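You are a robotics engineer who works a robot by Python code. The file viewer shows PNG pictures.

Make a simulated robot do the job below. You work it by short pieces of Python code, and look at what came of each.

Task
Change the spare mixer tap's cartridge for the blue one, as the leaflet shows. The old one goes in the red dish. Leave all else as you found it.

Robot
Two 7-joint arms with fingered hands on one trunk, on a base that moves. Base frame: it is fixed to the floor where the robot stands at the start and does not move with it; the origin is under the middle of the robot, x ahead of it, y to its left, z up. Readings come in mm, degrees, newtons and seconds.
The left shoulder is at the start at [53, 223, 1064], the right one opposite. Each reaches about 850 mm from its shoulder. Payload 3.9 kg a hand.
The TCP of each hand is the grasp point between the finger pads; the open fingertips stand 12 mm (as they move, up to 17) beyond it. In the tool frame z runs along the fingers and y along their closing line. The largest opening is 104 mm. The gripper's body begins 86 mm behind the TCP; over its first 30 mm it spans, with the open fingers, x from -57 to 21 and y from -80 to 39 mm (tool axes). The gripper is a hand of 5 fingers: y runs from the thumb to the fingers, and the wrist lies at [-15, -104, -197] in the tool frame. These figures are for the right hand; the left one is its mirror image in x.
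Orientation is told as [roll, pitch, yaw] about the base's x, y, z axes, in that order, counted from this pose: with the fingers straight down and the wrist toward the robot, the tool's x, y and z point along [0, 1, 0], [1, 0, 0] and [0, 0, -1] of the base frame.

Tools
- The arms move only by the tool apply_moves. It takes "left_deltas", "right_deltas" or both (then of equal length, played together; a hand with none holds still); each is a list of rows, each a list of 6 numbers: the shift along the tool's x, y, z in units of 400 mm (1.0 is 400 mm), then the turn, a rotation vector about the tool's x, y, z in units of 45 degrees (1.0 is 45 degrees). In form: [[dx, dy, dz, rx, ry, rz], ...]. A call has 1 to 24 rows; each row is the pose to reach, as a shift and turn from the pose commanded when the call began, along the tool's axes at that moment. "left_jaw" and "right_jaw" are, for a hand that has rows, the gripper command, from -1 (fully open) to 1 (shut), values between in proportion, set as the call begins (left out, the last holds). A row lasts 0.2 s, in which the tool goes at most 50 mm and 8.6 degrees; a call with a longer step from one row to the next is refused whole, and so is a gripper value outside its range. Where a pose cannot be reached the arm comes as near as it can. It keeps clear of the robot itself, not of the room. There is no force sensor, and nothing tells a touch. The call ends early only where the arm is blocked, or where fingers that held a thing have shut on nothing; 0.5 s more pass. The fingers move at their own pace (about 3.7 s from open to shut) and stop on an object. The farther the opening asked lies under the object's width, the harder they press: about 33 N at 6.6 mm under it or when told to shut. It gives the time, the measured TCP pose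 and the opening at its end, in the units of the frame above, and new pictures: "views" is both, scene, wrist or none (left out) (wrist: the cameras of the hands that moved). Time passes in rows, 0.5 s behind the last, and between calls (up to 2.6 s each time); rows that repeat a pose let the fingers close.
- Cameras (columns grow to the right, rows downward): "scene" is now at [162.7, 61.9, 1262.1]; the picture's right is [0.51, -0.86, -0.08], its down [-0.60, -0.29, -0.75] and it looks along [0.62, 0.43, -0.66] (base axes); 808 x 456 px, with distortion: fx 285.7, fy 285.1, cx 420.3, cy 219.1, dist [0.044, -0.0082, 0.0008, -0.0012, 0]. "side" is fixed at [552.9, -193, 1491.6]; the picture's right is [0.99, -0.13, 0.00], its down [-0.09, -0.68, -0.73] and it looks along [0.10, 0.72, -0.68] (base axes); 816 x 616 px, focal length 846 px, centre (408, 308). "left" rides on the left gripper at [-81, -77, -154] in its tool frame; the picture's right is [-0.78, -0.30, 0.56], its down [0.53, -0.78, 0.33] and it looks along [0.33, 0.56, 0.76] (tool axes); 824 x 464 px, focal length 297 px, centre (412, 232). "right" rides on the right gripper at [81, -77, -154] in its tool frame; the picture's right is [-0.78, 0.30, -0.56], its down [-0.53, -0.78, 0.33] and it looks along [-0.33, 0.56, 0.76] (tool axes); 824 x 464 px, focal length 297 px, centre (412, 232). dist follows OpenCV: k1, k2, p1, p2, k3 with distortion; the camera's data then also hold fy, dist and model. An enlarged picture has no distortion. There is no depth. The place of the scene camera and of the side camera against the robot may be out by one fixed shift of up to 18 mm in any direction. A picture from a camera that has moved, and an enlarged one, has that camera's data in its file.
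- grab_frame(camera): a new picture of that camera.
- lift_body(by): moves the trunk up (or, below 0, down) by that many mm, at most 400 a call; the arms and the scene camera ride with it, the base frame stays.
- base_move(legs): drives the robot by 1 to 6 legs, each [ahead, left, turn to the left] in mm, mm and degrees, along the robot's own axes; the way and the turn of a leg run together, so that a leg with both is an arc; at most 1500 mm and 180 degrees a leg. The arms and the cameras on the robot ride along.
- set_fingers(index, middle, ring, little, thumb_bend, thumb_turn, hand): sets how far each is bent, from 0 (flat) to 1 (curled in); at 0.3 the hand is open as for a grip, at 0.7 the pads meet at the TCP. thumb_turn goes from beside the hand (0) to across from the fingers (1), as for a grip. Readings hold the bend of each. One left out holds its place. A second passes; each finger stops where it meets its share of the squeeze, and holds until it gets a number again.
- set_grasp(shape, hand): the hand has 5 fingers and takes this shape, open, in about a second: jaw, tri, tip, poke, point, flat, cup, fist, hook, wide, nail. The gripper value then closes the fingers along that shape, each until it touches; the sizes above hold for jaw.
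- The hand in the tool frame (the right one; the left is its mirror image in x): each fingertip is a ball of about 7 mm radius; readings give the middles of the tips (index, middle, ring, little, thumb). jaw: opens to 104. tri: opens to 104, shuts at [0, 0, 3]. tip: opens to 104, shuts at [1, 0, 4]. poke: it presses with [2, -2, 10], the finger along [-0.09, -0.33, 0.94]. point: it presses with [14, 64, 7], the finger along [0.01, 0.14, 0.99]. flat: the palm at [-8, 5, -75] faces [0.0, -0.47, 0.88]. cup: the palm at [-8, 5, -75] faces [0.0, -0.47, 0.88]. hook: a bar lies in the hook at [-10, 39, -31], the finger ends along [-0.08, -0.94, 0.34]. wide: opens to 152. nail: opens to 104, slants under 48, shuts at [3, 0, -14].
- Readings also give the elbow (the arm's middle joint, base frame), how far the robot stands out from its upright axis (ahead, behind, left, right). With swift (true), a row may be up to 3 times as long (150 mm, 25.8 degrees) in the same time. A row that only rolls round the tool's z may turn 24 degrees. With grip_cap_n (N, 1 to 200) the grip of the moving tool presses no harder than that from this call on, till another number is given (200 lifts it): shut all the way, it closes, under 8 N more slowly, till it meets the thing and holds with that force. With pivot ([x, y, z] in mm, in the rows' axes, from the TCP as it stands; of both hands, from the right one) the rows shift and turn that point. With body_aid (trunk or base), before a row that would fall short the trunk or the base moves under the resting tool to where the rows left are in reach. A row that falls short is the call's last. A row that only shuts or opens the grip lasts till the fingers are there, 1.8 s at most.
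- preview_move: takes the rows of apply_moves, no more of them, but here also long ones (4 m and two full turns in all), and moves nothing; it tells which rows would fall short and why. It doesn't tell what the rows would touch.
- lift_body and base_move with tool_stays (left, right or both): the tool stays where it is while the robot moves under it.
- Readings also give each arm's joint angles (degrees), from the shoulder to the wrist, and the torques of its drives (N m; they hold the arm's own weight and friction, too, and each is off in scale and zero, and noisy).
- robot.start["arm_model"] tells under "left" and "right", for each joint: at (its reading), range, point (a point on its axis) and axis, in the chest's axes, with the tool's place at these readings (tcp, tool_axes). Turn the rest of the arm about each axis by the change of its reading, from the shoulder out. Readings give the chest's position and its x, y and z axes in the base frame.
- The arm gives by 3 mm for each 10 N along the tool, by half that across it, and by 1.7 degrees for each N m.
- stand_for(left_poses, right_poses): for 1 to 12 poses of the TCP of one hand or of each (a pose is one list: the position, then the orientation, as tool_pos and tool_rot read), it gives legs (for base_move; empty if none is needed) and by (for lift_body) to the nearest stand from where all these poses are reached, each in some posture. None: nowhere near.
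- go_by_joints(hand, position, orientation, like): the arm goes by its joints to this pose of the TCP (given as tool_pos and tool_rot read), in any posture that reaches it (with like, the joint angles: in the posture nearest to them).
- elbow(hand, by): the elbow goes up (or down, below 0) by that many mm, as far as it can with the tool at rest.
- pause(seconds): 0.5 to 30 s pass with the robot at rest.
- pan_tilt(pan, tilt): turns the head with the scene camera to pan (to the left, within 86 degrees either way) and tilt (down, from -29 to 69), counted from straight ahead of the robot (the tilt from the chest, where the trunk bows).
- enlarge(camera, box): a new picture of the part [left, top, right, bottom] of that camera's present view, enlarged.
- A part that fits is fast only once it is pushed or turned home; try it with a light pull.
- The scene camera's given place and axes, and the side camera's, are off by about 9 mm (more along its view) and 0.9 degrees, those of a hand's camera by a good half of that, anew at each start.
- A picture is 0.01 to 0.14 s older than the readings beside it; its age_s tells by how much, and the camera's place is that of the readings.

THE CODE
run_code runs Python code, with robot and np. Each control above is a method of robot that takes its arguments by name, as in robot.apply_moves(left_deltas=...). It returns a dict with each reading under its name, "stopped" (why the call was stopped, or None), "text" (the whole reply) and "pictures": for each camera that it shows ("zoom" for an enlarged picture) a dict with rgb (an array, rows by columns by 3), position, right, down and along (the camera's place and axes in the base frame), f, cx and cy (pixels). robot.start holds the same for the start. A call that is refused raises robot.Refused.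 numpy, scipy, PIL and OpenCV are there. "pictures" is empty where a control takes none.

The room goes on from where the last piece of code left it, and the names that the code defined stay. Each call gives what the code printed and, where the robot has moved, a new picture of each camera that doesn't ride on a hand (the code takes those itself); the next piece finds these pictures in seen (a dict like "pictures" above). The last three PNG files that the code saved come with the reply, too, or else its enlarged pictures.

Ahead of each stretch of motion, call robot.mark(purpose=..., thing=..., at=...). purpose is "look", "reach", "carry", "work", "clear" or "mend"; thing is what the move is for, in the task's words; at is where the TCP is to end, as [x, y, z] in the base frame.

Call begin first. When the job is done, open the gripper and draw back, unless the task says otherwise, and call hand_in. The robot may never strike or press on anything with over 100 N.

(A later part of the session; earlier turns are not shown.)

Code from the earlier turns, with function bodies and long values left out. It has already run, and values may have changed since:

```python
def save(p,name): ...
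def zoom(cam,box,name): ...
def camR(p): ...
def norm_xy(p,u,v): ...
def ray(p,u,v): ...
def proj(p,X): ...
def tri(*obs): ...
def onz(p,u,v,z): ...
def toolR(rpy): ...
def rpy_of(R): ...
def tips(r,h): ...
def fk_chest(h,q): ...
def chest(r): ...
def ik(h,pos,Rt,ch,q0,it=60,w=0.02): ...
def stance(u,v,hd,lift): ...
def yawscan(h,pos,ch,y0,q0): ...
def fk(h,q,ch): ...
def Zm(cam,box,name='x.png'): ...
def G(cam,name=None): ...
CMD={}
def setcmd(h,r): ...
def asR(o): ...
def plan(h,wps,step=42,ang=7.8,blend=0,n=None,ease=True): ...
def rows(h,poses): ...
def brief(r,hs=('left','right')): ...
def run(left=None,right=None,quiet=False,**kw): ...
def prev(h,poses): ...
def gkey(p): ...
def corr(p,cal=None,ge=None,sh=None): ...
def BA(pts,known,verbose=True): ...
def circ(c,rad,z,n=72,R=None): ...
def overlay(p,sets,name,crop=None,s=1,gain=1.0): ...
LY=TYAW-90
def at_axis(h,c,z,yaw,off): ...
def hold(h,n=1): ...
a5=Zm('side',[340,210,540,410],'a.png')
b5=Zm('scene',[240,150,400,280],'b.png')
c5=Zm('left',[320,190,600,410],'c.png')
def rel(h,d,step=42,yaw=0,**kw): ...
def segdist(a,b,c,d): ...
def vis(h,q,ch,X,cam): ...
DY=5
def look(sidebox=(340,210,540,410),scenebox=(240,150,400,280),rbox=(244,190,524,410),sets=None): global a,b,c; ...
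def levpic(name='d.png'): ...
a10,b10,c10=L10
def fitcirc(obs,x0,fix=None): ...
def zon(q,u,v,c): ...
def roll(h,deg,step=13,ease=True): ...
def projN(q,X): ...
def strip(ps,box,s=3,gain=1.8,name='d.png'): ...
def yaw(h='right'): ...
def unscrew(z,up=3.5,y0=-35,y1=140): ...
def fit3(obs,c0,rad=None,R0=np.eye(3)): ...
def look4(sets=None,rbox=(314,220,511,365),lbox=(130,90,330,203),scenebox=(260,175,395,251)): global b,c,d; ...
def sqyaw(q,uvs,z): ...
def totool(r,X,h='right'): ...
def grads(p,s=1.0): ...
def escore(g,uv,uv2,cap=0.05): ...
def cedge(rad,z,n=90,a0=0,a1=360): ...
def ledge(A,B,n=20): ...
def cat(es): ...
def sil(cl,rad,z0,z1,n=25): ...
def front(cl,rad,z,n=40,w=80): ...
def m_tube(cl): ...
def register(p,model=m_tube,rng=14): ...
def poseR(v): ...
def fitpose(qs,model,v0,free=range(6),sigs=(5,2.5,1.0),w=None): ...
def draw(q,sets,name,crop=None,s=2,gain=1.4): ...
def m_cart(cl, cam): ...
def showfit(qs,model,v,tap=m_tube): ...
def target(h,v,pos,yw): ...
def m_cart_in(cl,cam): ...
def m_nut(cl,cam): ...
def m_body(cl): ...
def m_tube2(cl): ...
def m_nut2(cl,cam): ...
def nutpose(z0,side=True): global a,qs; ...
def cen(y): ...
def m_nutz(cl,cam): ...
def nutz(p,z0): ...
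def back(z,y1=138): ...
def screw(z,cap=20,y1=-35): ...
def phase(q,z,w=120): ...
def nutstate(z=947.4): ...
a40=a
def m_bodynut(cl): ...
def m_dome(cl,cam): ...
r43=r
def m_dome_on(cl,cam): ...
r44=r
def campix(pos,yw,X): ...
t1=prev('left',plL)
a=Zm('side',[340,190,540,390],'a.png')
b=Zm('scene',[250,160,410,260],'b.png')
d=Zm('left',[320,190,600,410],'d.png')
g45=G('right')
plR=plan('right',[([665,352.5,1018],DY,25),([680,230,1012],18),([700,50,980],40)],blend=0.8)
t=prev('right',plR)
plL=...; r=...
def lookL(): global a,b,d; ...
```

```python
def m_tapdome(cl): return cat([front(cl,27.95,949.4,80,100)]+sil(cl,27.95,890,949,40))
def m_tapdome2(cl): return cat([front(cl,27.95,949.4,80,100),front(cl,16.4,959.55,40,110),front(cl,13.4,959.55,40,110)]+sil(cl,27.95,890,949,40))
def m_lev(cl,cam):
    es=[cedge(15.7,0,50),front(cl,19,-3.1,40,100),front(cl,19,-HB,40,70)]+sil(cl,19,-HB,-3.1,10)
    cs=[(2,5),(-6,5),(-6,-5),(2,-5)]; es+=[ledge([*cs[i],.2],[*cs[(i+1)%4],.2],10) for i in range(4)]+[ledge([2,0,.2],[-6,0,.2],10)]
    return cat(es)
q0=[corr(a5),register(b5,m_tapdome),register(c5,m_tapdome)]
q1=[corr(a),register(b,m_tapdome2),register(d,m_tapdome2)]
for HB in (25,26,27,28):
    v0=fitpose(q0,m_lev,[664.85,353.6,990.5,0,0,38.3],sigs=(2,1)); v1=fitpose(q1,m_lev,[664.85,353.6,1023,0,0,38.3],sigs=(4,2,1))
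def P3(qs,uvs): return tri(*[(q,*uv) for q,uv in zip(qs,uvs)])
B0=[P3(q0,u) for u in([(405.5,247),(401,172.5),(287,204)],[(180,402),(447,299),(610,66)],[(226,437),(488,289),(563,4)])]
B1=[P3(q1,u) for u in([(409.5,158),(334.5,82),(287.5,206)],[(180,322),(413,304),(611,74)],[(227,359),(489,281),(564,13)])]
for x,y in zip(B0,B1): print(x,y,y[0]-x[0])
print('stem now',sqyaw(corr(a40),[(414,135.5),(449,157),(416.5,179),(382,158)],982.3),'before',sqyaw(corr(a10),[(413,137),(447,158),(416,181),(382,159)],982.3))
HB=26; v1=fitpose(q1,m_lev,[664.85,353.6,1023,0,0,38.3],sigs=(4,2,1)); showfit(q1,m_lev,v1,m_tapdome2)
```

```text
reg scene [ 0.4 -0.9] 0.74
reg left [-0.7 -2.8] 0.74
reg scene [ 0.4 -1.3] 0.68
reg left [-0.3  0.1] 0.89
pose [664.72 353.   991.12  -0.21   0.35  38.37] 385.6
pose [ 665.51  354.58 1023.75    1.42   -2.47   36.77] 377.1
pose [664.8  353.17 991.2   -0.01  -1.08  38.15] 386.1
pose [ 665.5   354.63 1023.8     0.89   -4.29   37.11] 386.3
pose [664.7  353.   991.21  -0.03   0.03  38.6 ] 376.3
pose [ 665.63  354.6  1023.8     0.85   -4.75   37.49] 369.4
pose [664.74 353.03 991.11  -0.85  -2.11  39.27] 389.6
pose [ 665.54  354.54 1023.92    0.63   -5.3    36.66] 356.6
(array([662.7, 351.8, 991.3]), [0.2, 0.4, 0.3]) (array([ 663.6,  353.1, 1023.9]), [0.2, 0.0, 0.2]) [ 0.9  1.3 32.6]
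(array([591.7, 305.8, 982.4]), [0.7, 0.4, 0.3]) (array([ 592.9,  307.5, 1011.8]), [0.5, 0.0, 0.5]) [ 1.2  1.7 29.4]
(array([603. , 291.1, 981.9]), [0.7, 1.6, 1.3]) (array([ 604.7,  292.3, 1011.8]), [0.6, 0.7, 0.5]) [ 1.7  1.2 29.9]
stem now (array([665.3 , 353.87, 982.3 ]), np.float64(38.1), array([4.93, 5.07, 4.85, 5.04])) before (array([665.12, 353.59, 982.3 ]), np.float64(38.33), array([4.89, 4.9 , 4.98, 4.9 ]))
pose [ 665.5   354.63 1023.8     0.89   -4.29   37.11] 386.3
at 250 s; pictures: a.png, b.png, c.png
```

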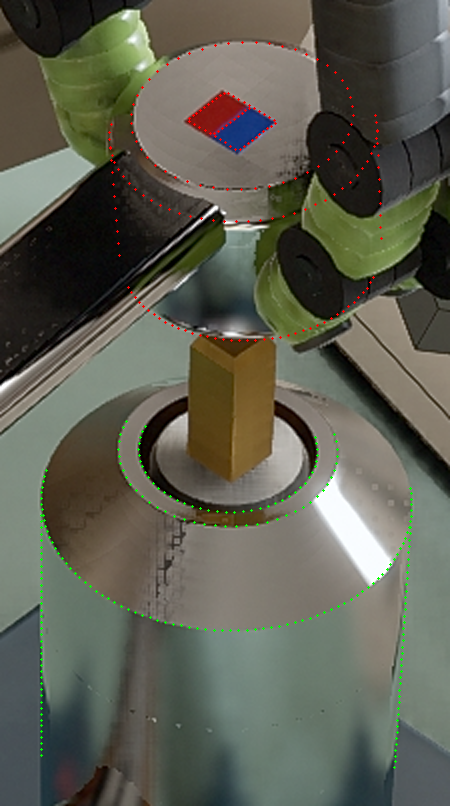

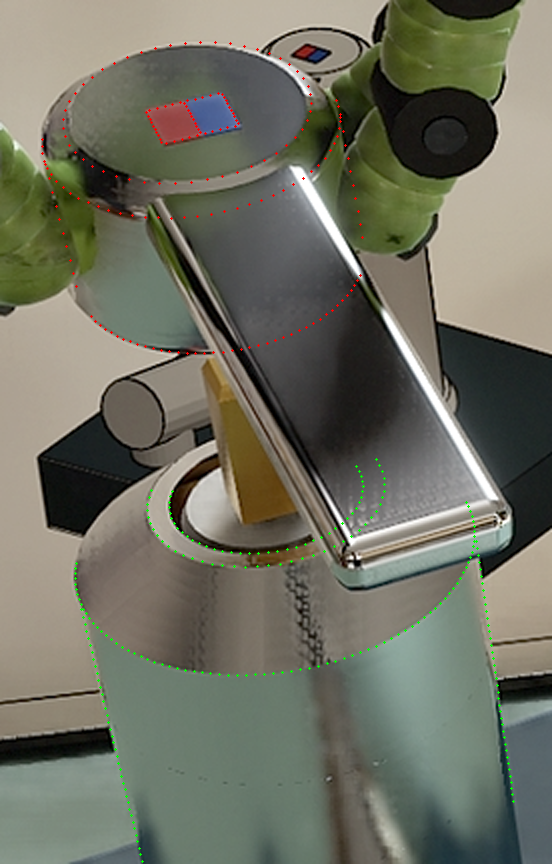

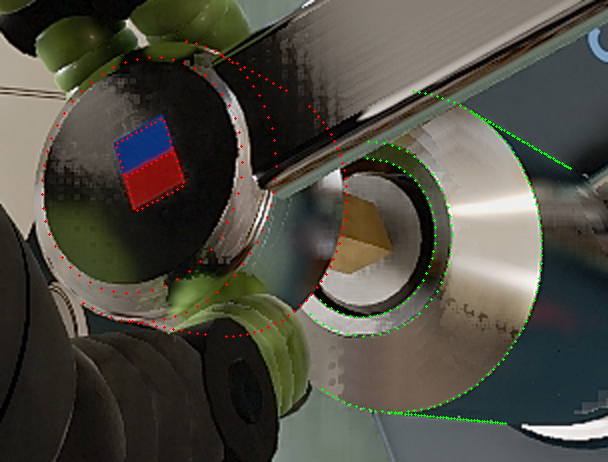

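```python
v=np.array([665.55,354.6,1023.8,0.97,-2.05,38.45])
p1,R1=target('left',v,[665.0,353.45,1011.5],38.2); print(p1,rpy_of(R1))
r=run(left=plan('left',[(p1,R1,5)]))
L46=lookL(); q1=[corr(a),register(b,m_tapdome2),register(d,m_tapdome)]
HB=25; v1=fitpose(q1,m_lev,[665,353.5,1011.5,0,0,38.3],sigs=(3,1.5,1))
v2=fitpose(q1,m_lev,[665,353.5,1011.5,0,0,38.3],free=range(3),sigs=(3,1.5,1))
for q,n in zip(q1,'abc'): draw(q,[np.array([x[0]+[.25,.35,v2[2]-991.15] for x in B0]),circ([665.05,353.45],19,v2[2]-25)],n+'.png')
```

```text
[662.15851423 353.62948555 997.78809847] [ -2.21092011   0.5053306  -52.05975108]
t 250.9 stopped None
  left [664.3, 353.9, 999.3] [-2.3, 0.3, -51.7] cmd [662.2 353.6 997.8] [ -2.2   0.5 -52.1] w 28.3 
    q [96.2, 0.3, -50.3, 52.2, 84.5, -89.2, -31.7] tq [17.87, -0.27, 5.88, 2.42, 0.64, 0.5, -0.03] el [344.3, 495.5, 1062.7] 
    bend [0.6, 0.59, 1.0, 1.0, 0.56, 1.0] tips [[-8.9, 19.5, 3.9], [9.7, 21.4, 4.4], [25.3, -4.0, -66.3], [37.2, -6.4, -71.3], [-0.6, -25.6, 2.6]]
reg scene [ 0.8 -0.9] 0.63
reg left [-4.7 -2.7] 0.83
pose [ 664.16  352.98 1011.7     0.38   -0.23   38.19] 364.2
pose [ 664.1   352.99 1011.75    0.      0.     38.3 ] 362.8
at 251 s; pictures: scene, side, a.png, b.png, c.png
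```

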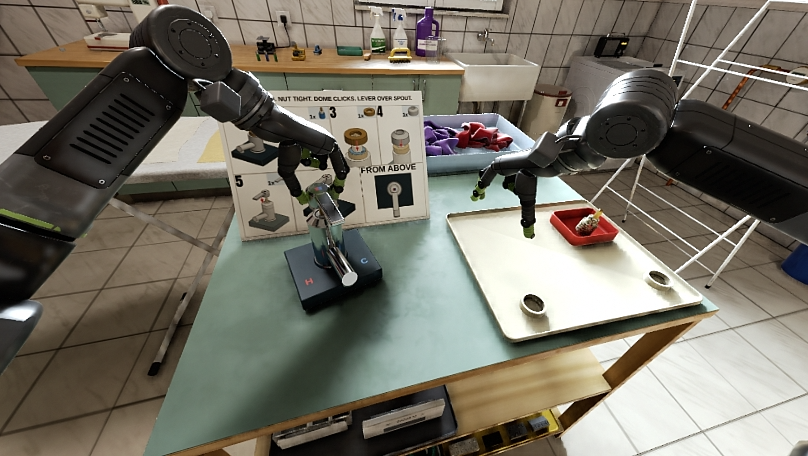

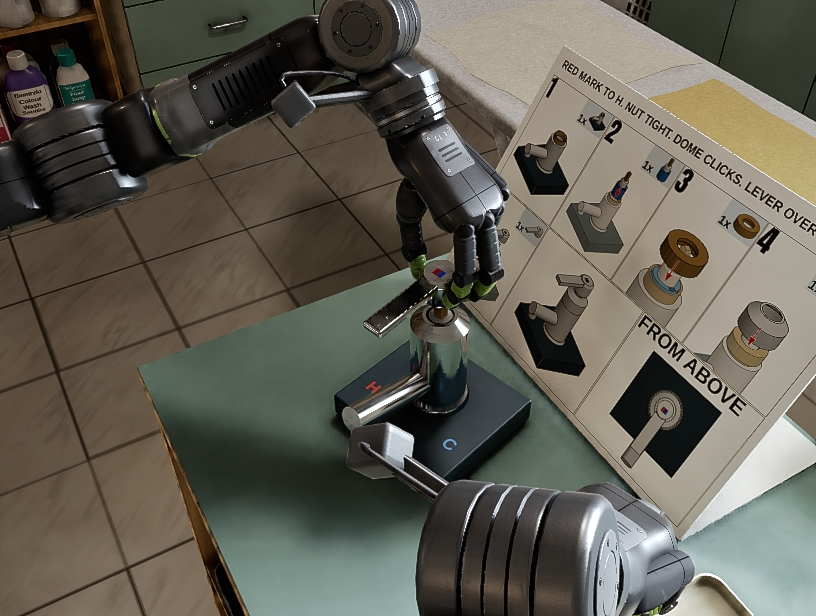

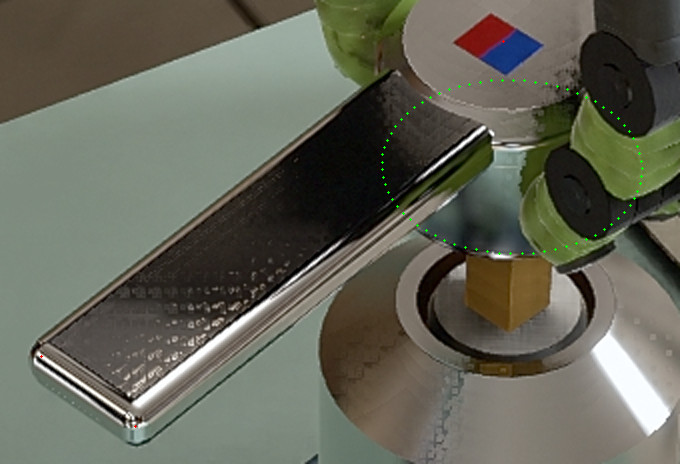

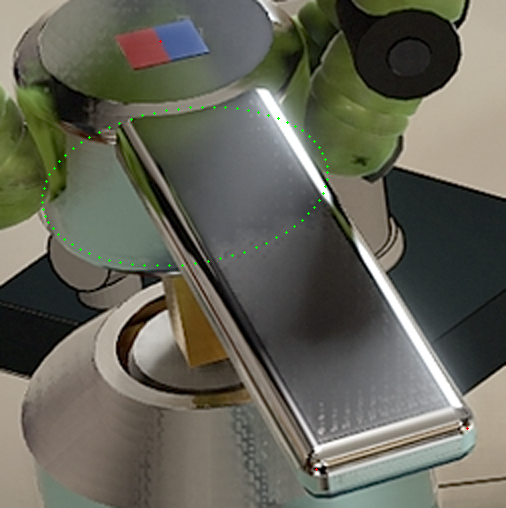

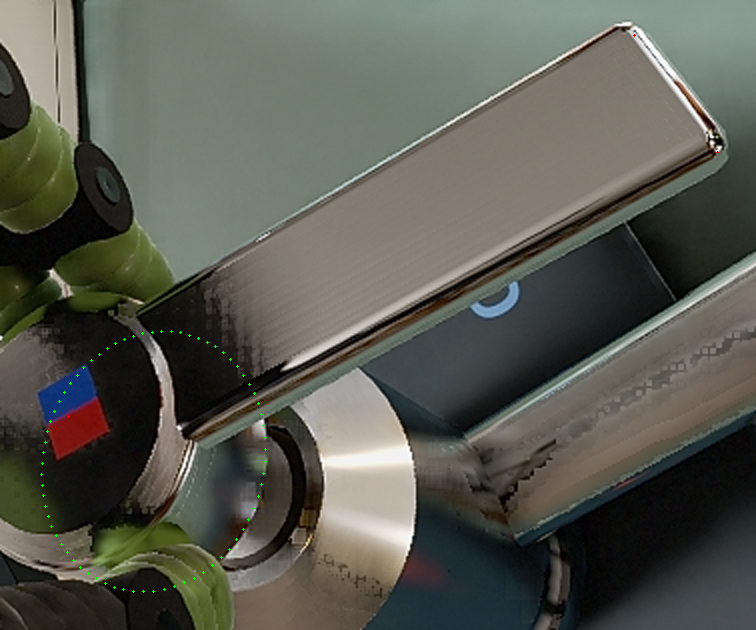

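```python
p0,R1=CMD['left']
r=run(left=plan('left',[(p0+[0.95,0.5,-1.0],R1,1.5),(p0+[0.95,0.5,-17],R1,3)]))
L47=lookL(); q1=[corr(a),register(b,m_tapdome),register(d,m_tapdome)]
v1=fitpose(q1,m_lev,[665,353.5,995,0,0,38.3],sigs=(4,1.5,1))
```

```text
t 253.0 stopped None
  left [664.9, 351.9, 982.3] [-2.3, 0.3, -51.8] cmd [663.1 354.1 980.8] [ -2.2   0.5 -52.1] w 27.0 
    q [94.2, 0.7, -50.6, 53.4, 83.7, -88.1, -32.1] tq [17.76, 0.65, 5.59, 2.78, 0.32, 0.58, 0.01] el [345.8, 496.6, 1051.0] 
    bend [0.61, 0.6, 1.0, 1.0, 0.58, 1.0] tips [[-7.6, 19.5, 4.4], [9.7, 21.4, 4.4], [25.3, -4.0, -66.3], [37.2, -6.4, -71.3], [1.6, -26.5, 4.0]]
reg scene [ 1.1 -1.9] 0.63
reg left [ 1.7 -0.1] 0.77
pose [665.11 354.16 994.28  -1.72  -0.27  36.77] 372.5
at 253 s; pictures: scene, side, a.png, b.png, d.png
```

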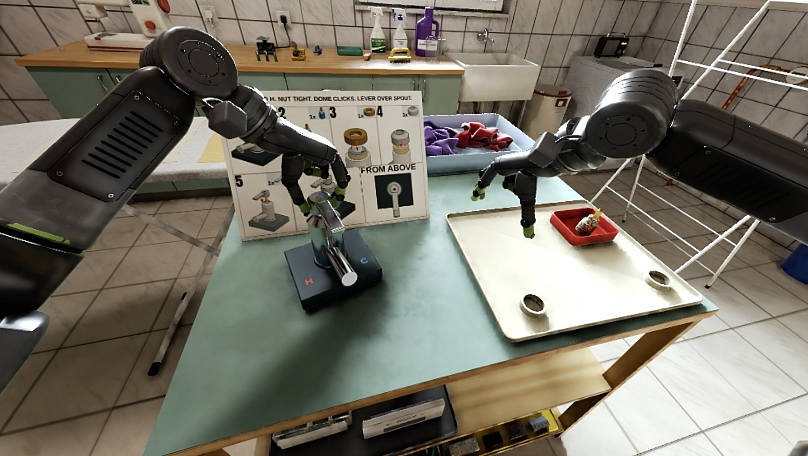

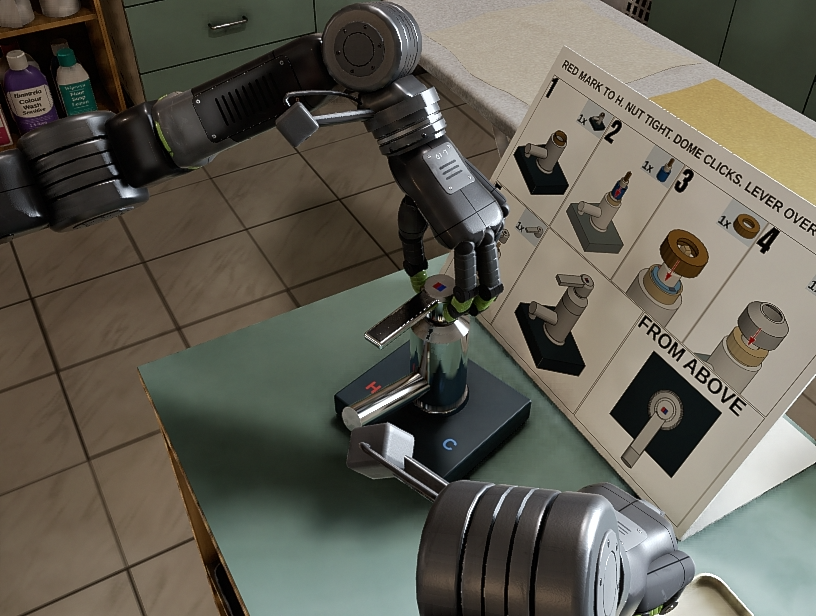

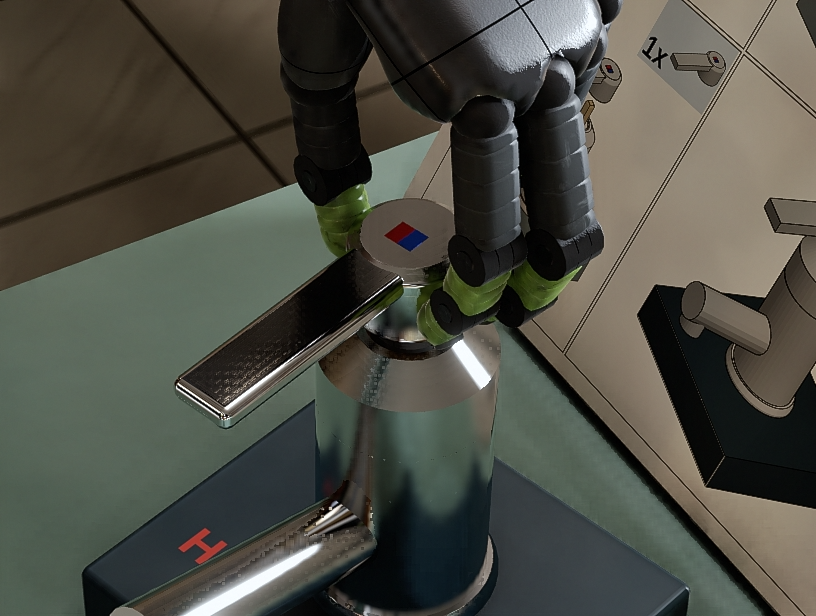

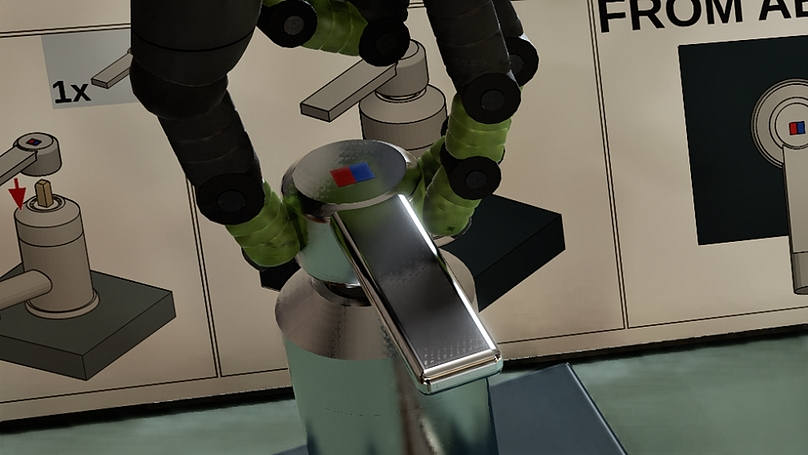

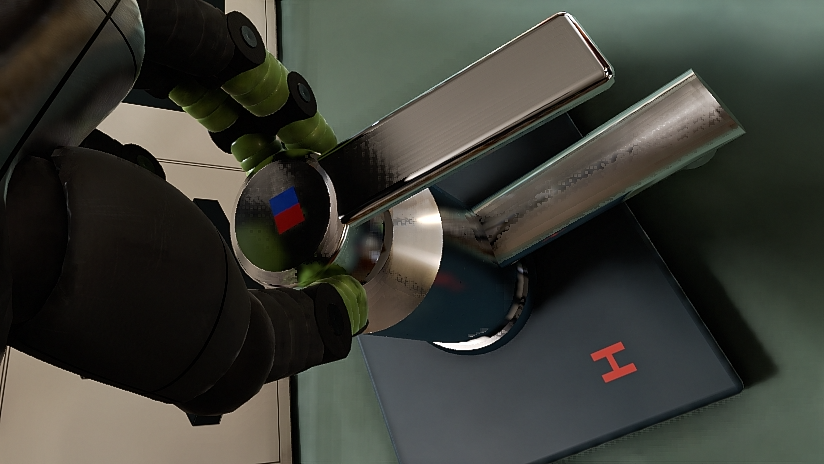

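```python
robot.mark(purpose='work',thing='lever',at=[664,354,978])
r=run(left=rel('left',[0,0,-8.6],step=1.8,yaw=0.5),grip_cap_n=27)
L48=lookL(); q1=[corr(a),register(b,m_tapdome),register(d,m_tapdome)]
v1=fitpose(q1,m_lev,[665,353.5,991.5,0,0,38.3],sigs=(4,1.5,1))
strip([a5,a],(160,180,520,460),2,1.3,'a.png')
```

```text
t 254.5 stopped None
  left [664.6, 353.3, 979.3] [-2.2, 0.0, -51.7] cmd [663.1 354.1 972.2] [ -2.2   0.5 -51.6] w 25.1 
    q [93.6, 0.8, -50.7, 53.6, 83.4, -87.6, -32.3] tq [14.25, -0.98, 2.69, 1.36, -0.01, 0.28, -0.12] el [345.7, 497.9, 1048.6] 
    bend [0.61, 0.6, 1.0, 1.0, 0.57, 1.0] tips [[-9.1, 18.8, 3.6], [10.4, 20.5, 4.3], [24.9, -3.6, -65.5], [37.2, -6.4, -71.3], [0.4, -25.6, 2.9]]
reg scene [ 0.8 -1.9] 0.63
reg left [-2.3  2. ] 0.75
pose [665.39 353.98 990.81  -1.96   0.78  36.6 ] 369.7
at 255 s; pictures: scene, side, b.png, d.png, a.png
```

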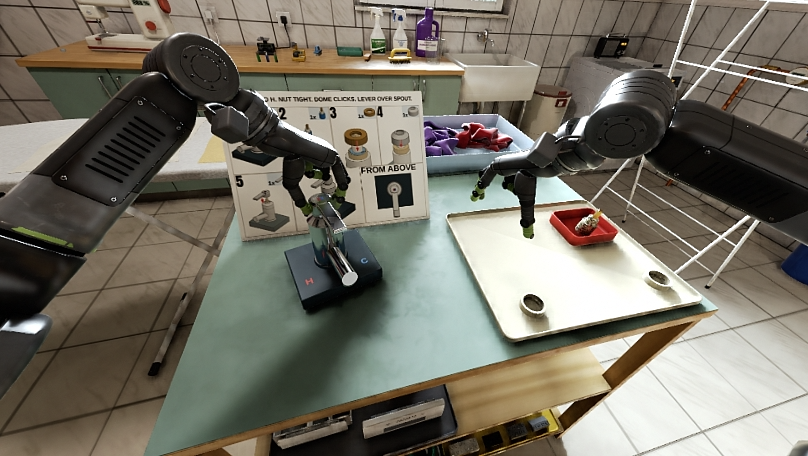

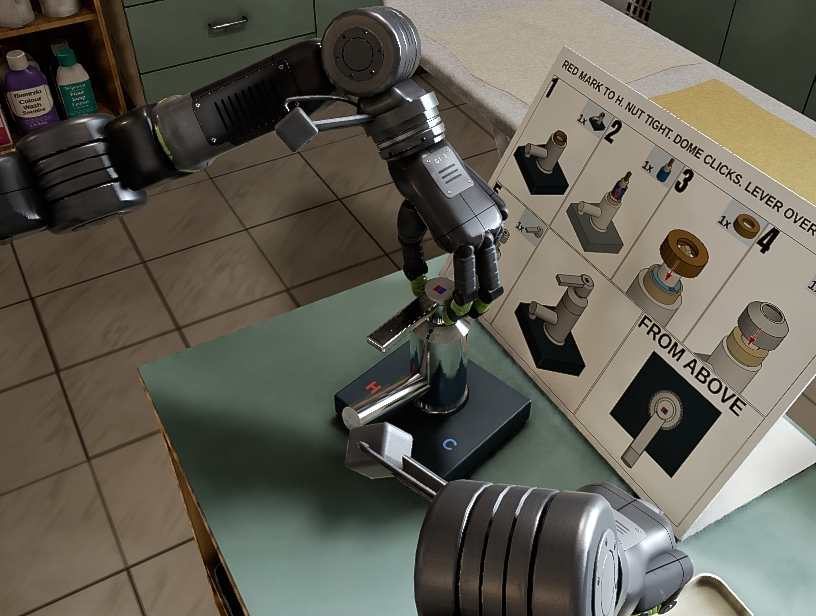

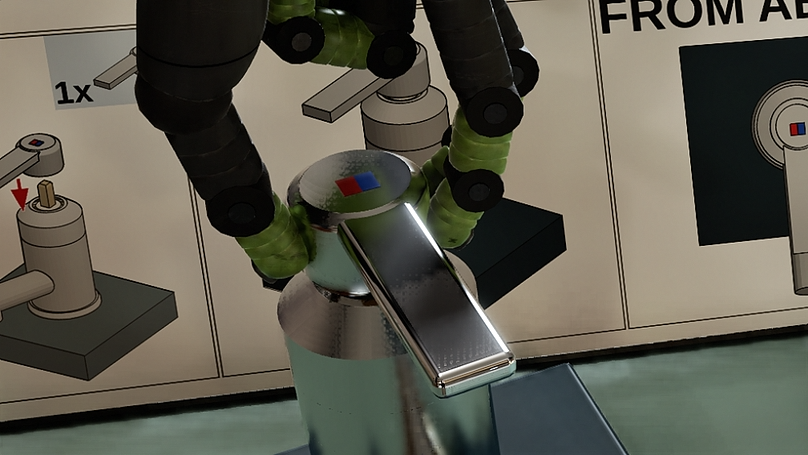

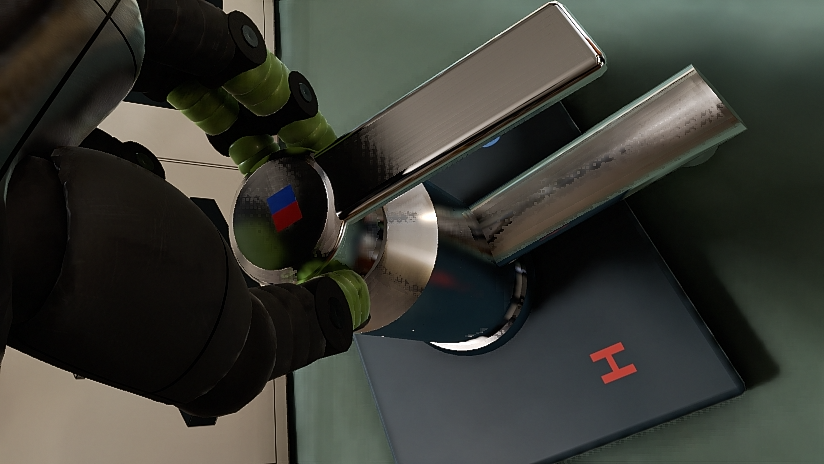

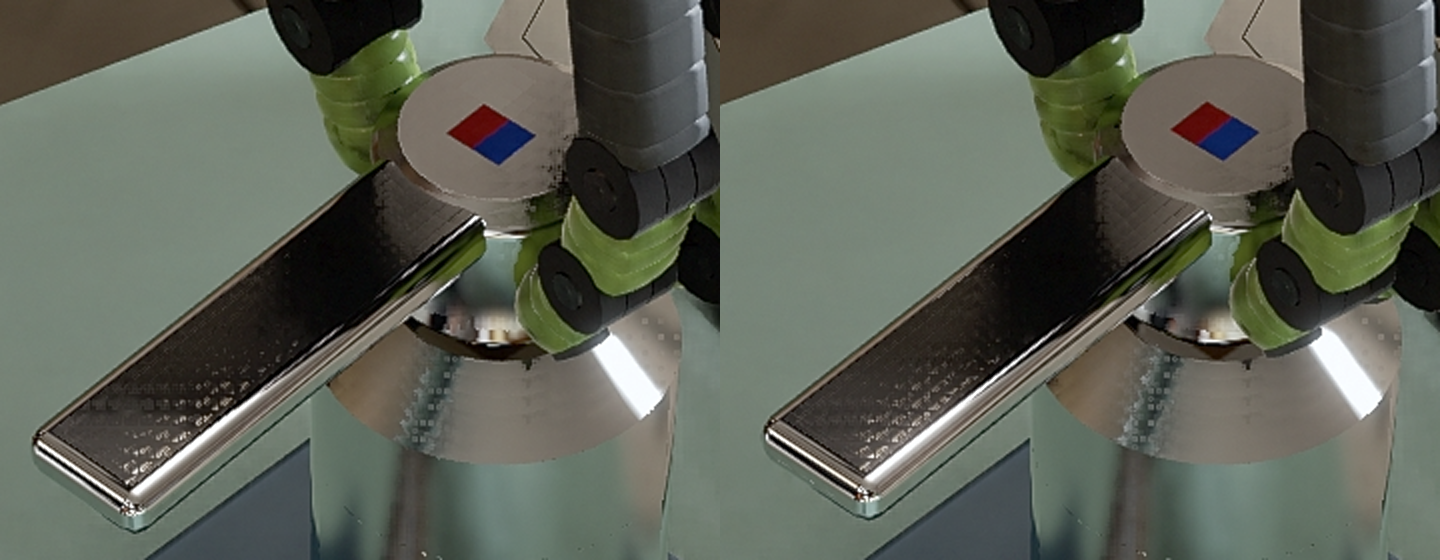

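```python
a48=a
r=run(left=rel('left',[0,0,7.1],step=2.5))
L49=lookL(); q1=[corr(a),register(b,m_tapdome),register(d,m_tapdome)]
v1=fitpose(q1,m_lev,[665,353.5,991.5,0,0,38.3],sigs=(4,1.5,1))
strip([a48,a],(160,180,520,460),2,1.3,'a.png')
```

```text
t 255.9 stopped None
  left [664.7, 352.8, 981.7] [-2.3, 0.4, -51.3] cmd [663.1 354.1 979.3] [ -2.2   0.5 -51.6] w 23.7 
    q [94.2, 1.3, -52.0, 54.0, 84.5, -87.2, -31.3] tq [17.52, 0.41, 5.48, 2.73, 0.36, 0.73, 0.06] el [343.4, 495.9, 1049.7] 
    bend [0.61, 0.6, 1.0, 1.0, 0.57, 1.0] tips [[-9.1, 18.8, 3.6], [9.9, 20.5, 3.9], [24.9, -3.6, -65.5], [37.2, -6.4, -71.3], [0.7, -25.1, 2.7]]
reg scene [ 1. -2.] 0.63
reg left [-1.9 -0.8] 0.77
pose [665.59 353.65 993.04   0.02   0.35  37.44] 363.6
at 256 s; pictures: scene, side, b.png, d.png, a.png
```

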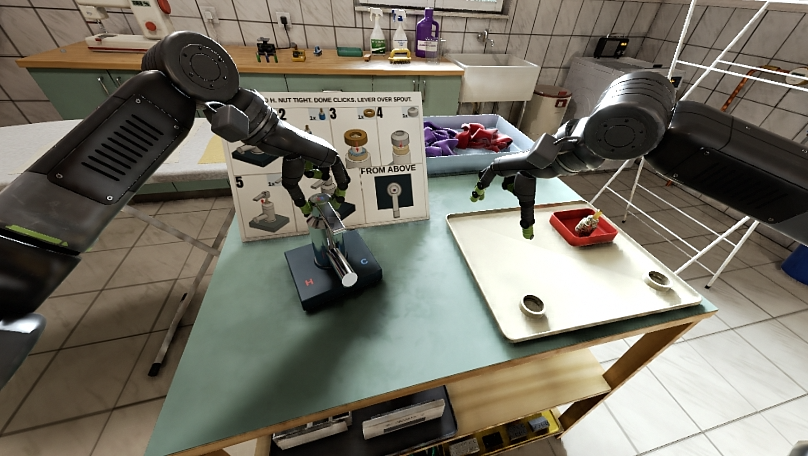

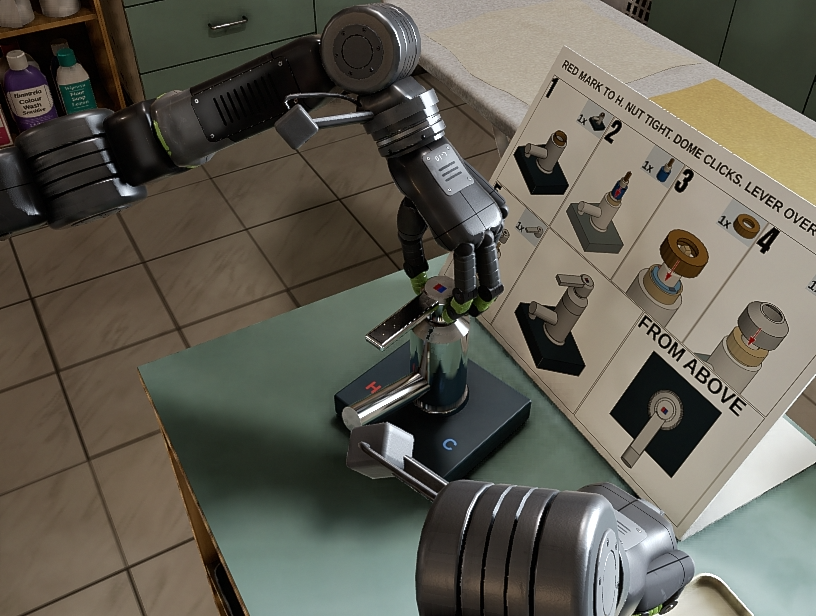

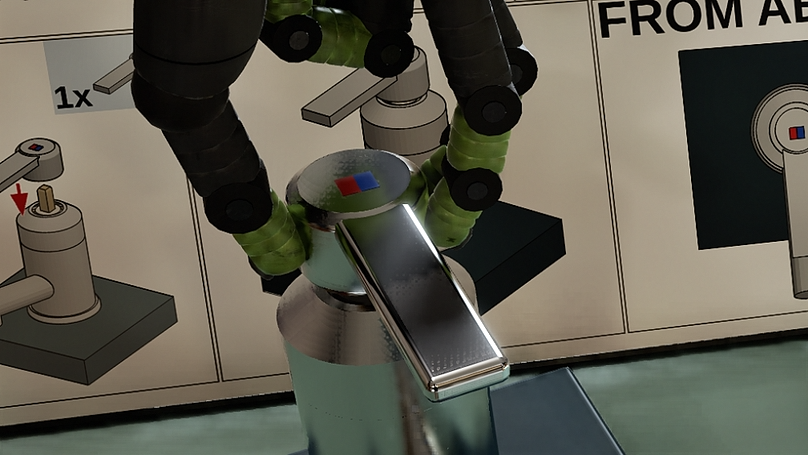

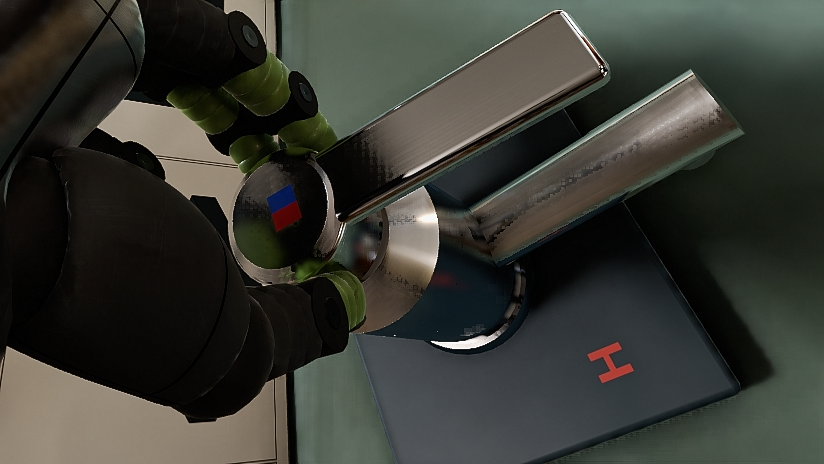

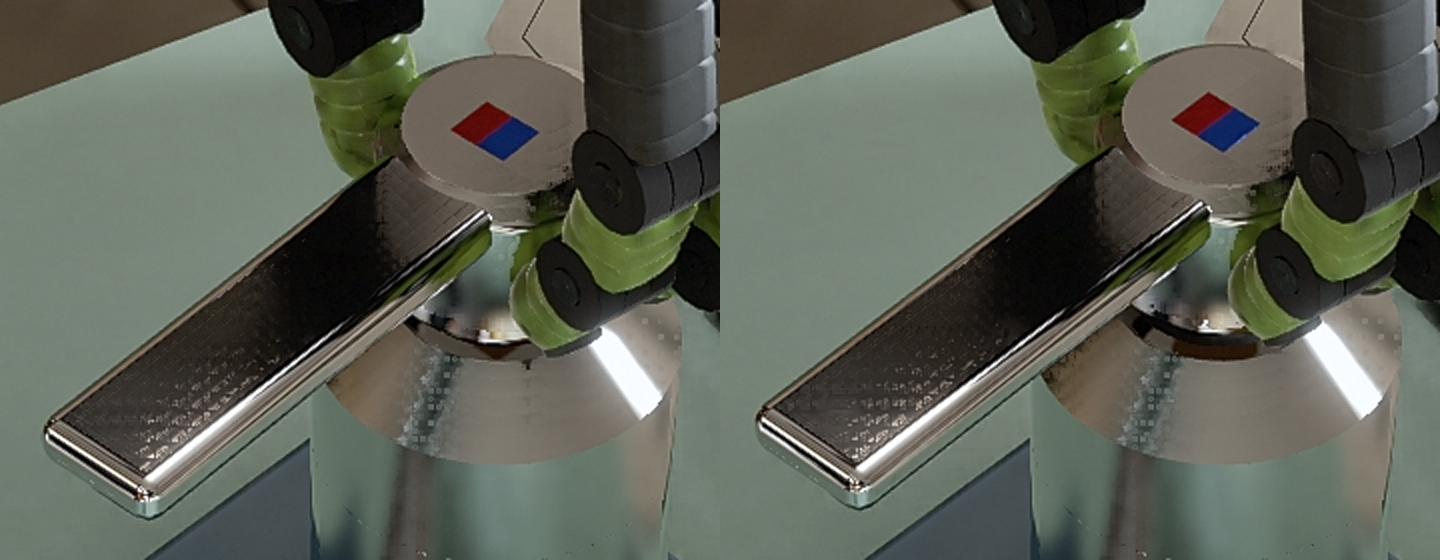

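```python
def force(h,q,dt,r):
    x,R,pp,ax=fk_chest(h,q); J=np.cross(ax,x-pp)/1000; F,res_,_,_=np.linalg.lstsq(J,np.array(dt),rcond=None); return (chest(r)[1]@F).round(1),np.sqrt(res_).round(2)
freeL=np.mean([[17.76,0.65,5.59,2.78,0.32,0.58,0.01],[17.52,0.41,5.48,2.73,0.36,0.73,0.06],[17.87,-0.27,5.88,2.42,0.64,0.5,-0.03]],0)
print('lever press',force('left',r['left_joint angles'],np.array([14.25,-0.98,2.69,1.36,-0.01,0.28,-0.12])-freeL,r))
fr=np.array([15.75,1.1,5.2,-3.45,-0.8,-0.3,-0.06])
print('dome press',force('right',r43['right_joint angles'],np.array(r43['right_joint torques'])-fr,r43),'pull',force('right',r44['right_joint angles'],np.array(r44['right_joint torques'])-fr,r44))
Zm('side',(440,215,560,305),'a.png');
```

```text
lever press (array([ 2.2, -1.8, -7.8]), array([1.11]))
dome press (array([ 1.1,  2.3, -7.8]), array([0.6])) pull (array([-0.1,  0.3,  2.6]), array([0.52]))
at 256 s; pictures: a.png
```

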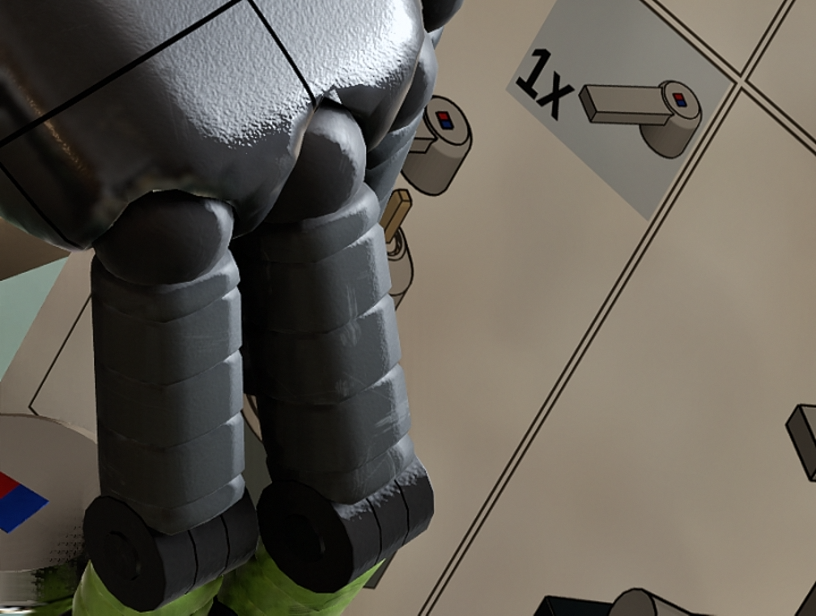

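```python
robot.mark(purpose='work',thing='lever',at=[664,354,1000])
v=np.array([665.59,353.65,993.04,-0.62*1.9,0.79*1.9,39.0])
p1,R1=target('left',v,[665.0,353.45,1012],38.2); print(p1,rpy_of(R1))
r=run(left=plan('left',[(p1,R1,5)]))
def levcheck(z0):
    global q1
    lookL(); q1=[corr(a),register(b,m_tapdome),register(d,m_tapdome)]
    v1=fitpose(q1,m_lev,[665,353.5,z0,0,0,38.3],sigs=(4,1.5,1))
    for q,n in zip(q1,'abc'): draw(q,[circ([665.05,353.45],15.7,v1[2]),np.array([x[0]+[.25,.35,v1[2]-991.15] for x in B0])],n+'.png')
    return v1
v1=levcheck(1012)
```

```text
[662.89029014 354.24227236 998.20058325] [ -0.30281995   0.49456008 -52.34310026]
t 257.3 stopped None
  left [663.4, 353.8, 1001.0] [-0.3, 0.6, -52.6] cmd [662.9 354.2 998.2] [ -0.3   0.5 -52.3] w 23.7 
    q [96.2, 0.8, -51.6, 53.5, 84.3, -88.2, -32.4] tq [18.41, -0.08, 5.63, 2.29, 0.54, 0.54, -0.02] el [346.0, 496.9, 1064.4] 
    bend [0.61, 0.6, 1.0, 1.0, 0.58, 1.0] tips [[-9.1, 18.8, 3.6], [9.9, 20.5, 3.9], [24.9, -3.6, -65.5], [37.2, -6.4, -71.3], [0.7, -25.1, 2.7]]
reg scene [ 0.8 -0.9] 0.67
reg left [-4.  -1.8] 0.82
pose [ 665.83  353.66 1011.79    1.99   -1.23   38.51] 349.9
at 257 s; pictures: scene, side, a.png, b.png, c.png
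```

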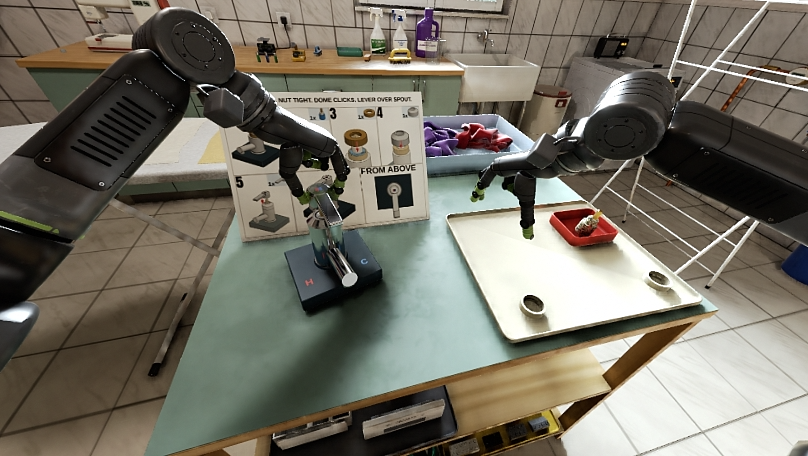

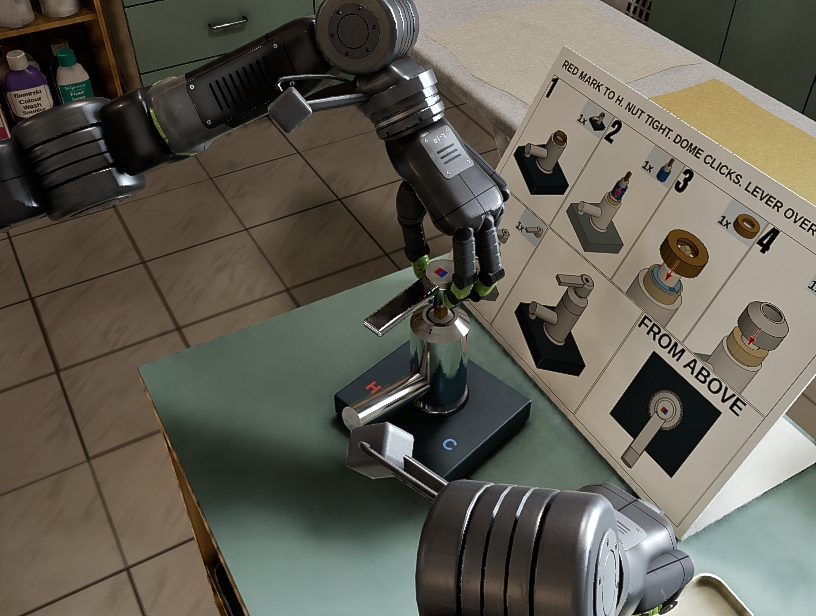

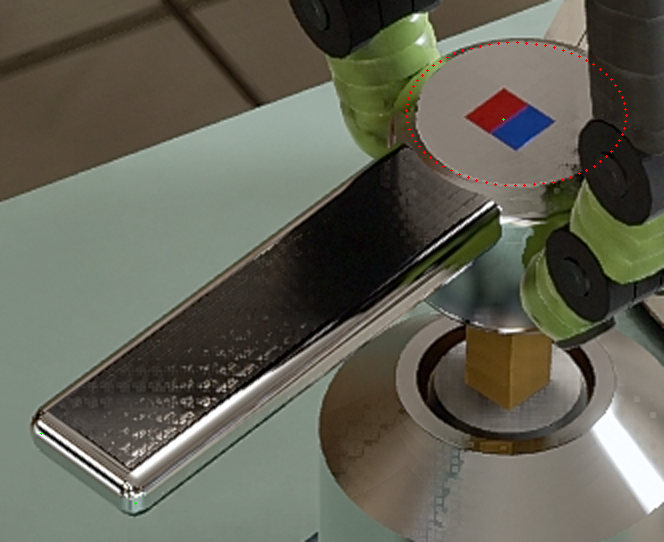

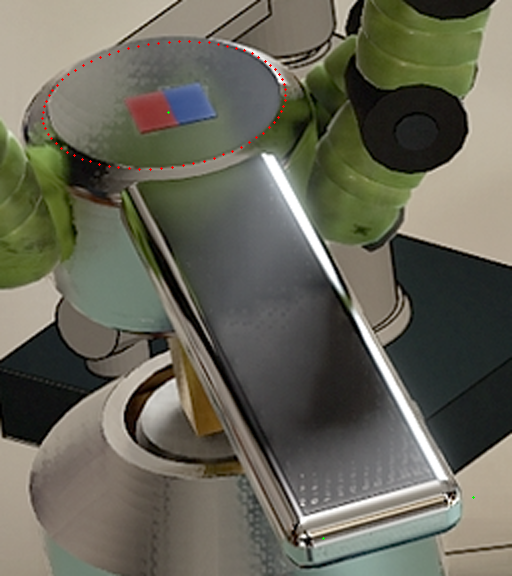

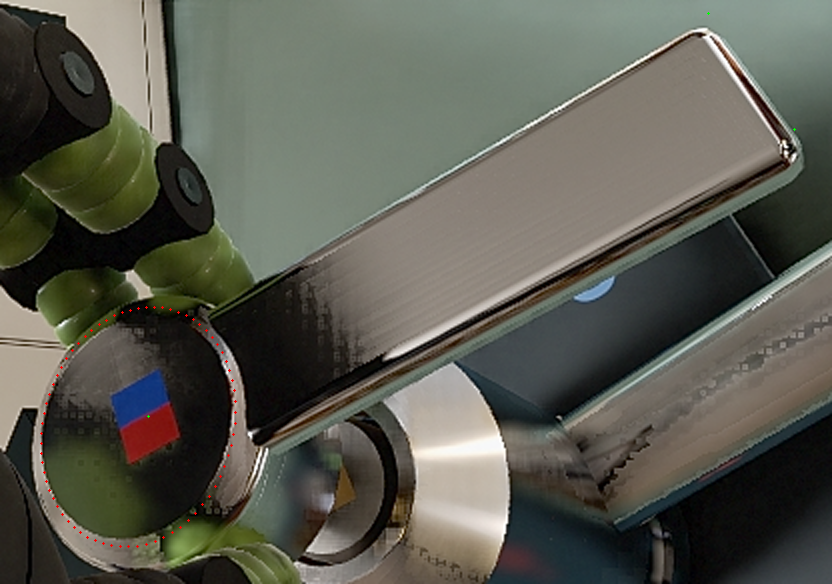

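```python
Xn=np.array([x[0]+[.25,.35,v1[2]-991.15] for x in B0]); tipn=Xn[1:].mean(0)
def shifted(X,ds): return tri(*[(q,*(projN(q,[X])[0]+dd)) for q,dd in zip(q1,ds)])
dl=shifted(Xn[0],[(3,.5),(1.5,-2),(-1.5,.5)])[0]-Xn[0]; tp=shifted(tipn,[(-.3,2),(-10.7,0),(-1,12)]); dt=tp[0]-tipn
lf=np.array([-.618,.786,0]); dyaw=-np.degrees((dt-dl)@lf/84); dp=np.degrees((dt-dl)[2]/84); print(dl,dt,tp[1],dyaw,dp)
v=np.array([*v1[:3],-.618*dp,.786*dp,38.6+dyaw])
p1,R1=target('left',v,[665.05,353.5,1010.5],38.2); print(p1,rpy_of(R1))
if abs(dp)<3.5 and abs(dyaw)<3:
    robot.mark(purpose='work',thing='lever',at=[664,354,978])
    r=run(left=plan('left',[(p1,R1,1.2),(p1-[0,0,17.5],R1,3.5)]))
    v1=levcheck(993)
```

```text
[ 0.85       0.05      -0.2423898] [ 0.3        2.3       -1.6923898] [1.0, 1.0, 0.0] -1.4381240657783472 -0.9890342892139521
[661.92042742 353.88495621 996.94382165] [ -1.2917106    0.48551831 -51.31343408]
t 259.2 stopped None
  left [663.5, 353.2, 983.6] [-1.0, 0.4, -51.3] cmd [661.9 353.9 979.4] [ -1.3   0.5 -51.3] w 23.7 
    q [93.8, 1.8, -51.7, 55.8, 83.5, -87.0, -30.8] tq [16.84, 1.33, 5.14, 2.24, 0.32, 0.07, -0.05] el [340.7, 500.7, 1050.7] 
    bend [0.61, 0.6, 1.0, 1.0, 0.57, 1.0] tips [[-9.1, 18.8, 3.6], [9.1, 20.9, 4.2], [24.9, -3.6, -65.5], [37.2, -6.4, -71.3], [0.7, -25.1, 2.7]]
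reg scene [ 1.  -1.2] 0.65
reg left [-1.8 -2. ] 0.76
pose [664.78 353.43 994.23  -1.19  -0.19  38.36] 366.6
at 259 s; pictures: scene, side, a.png, b.png, c.png
```

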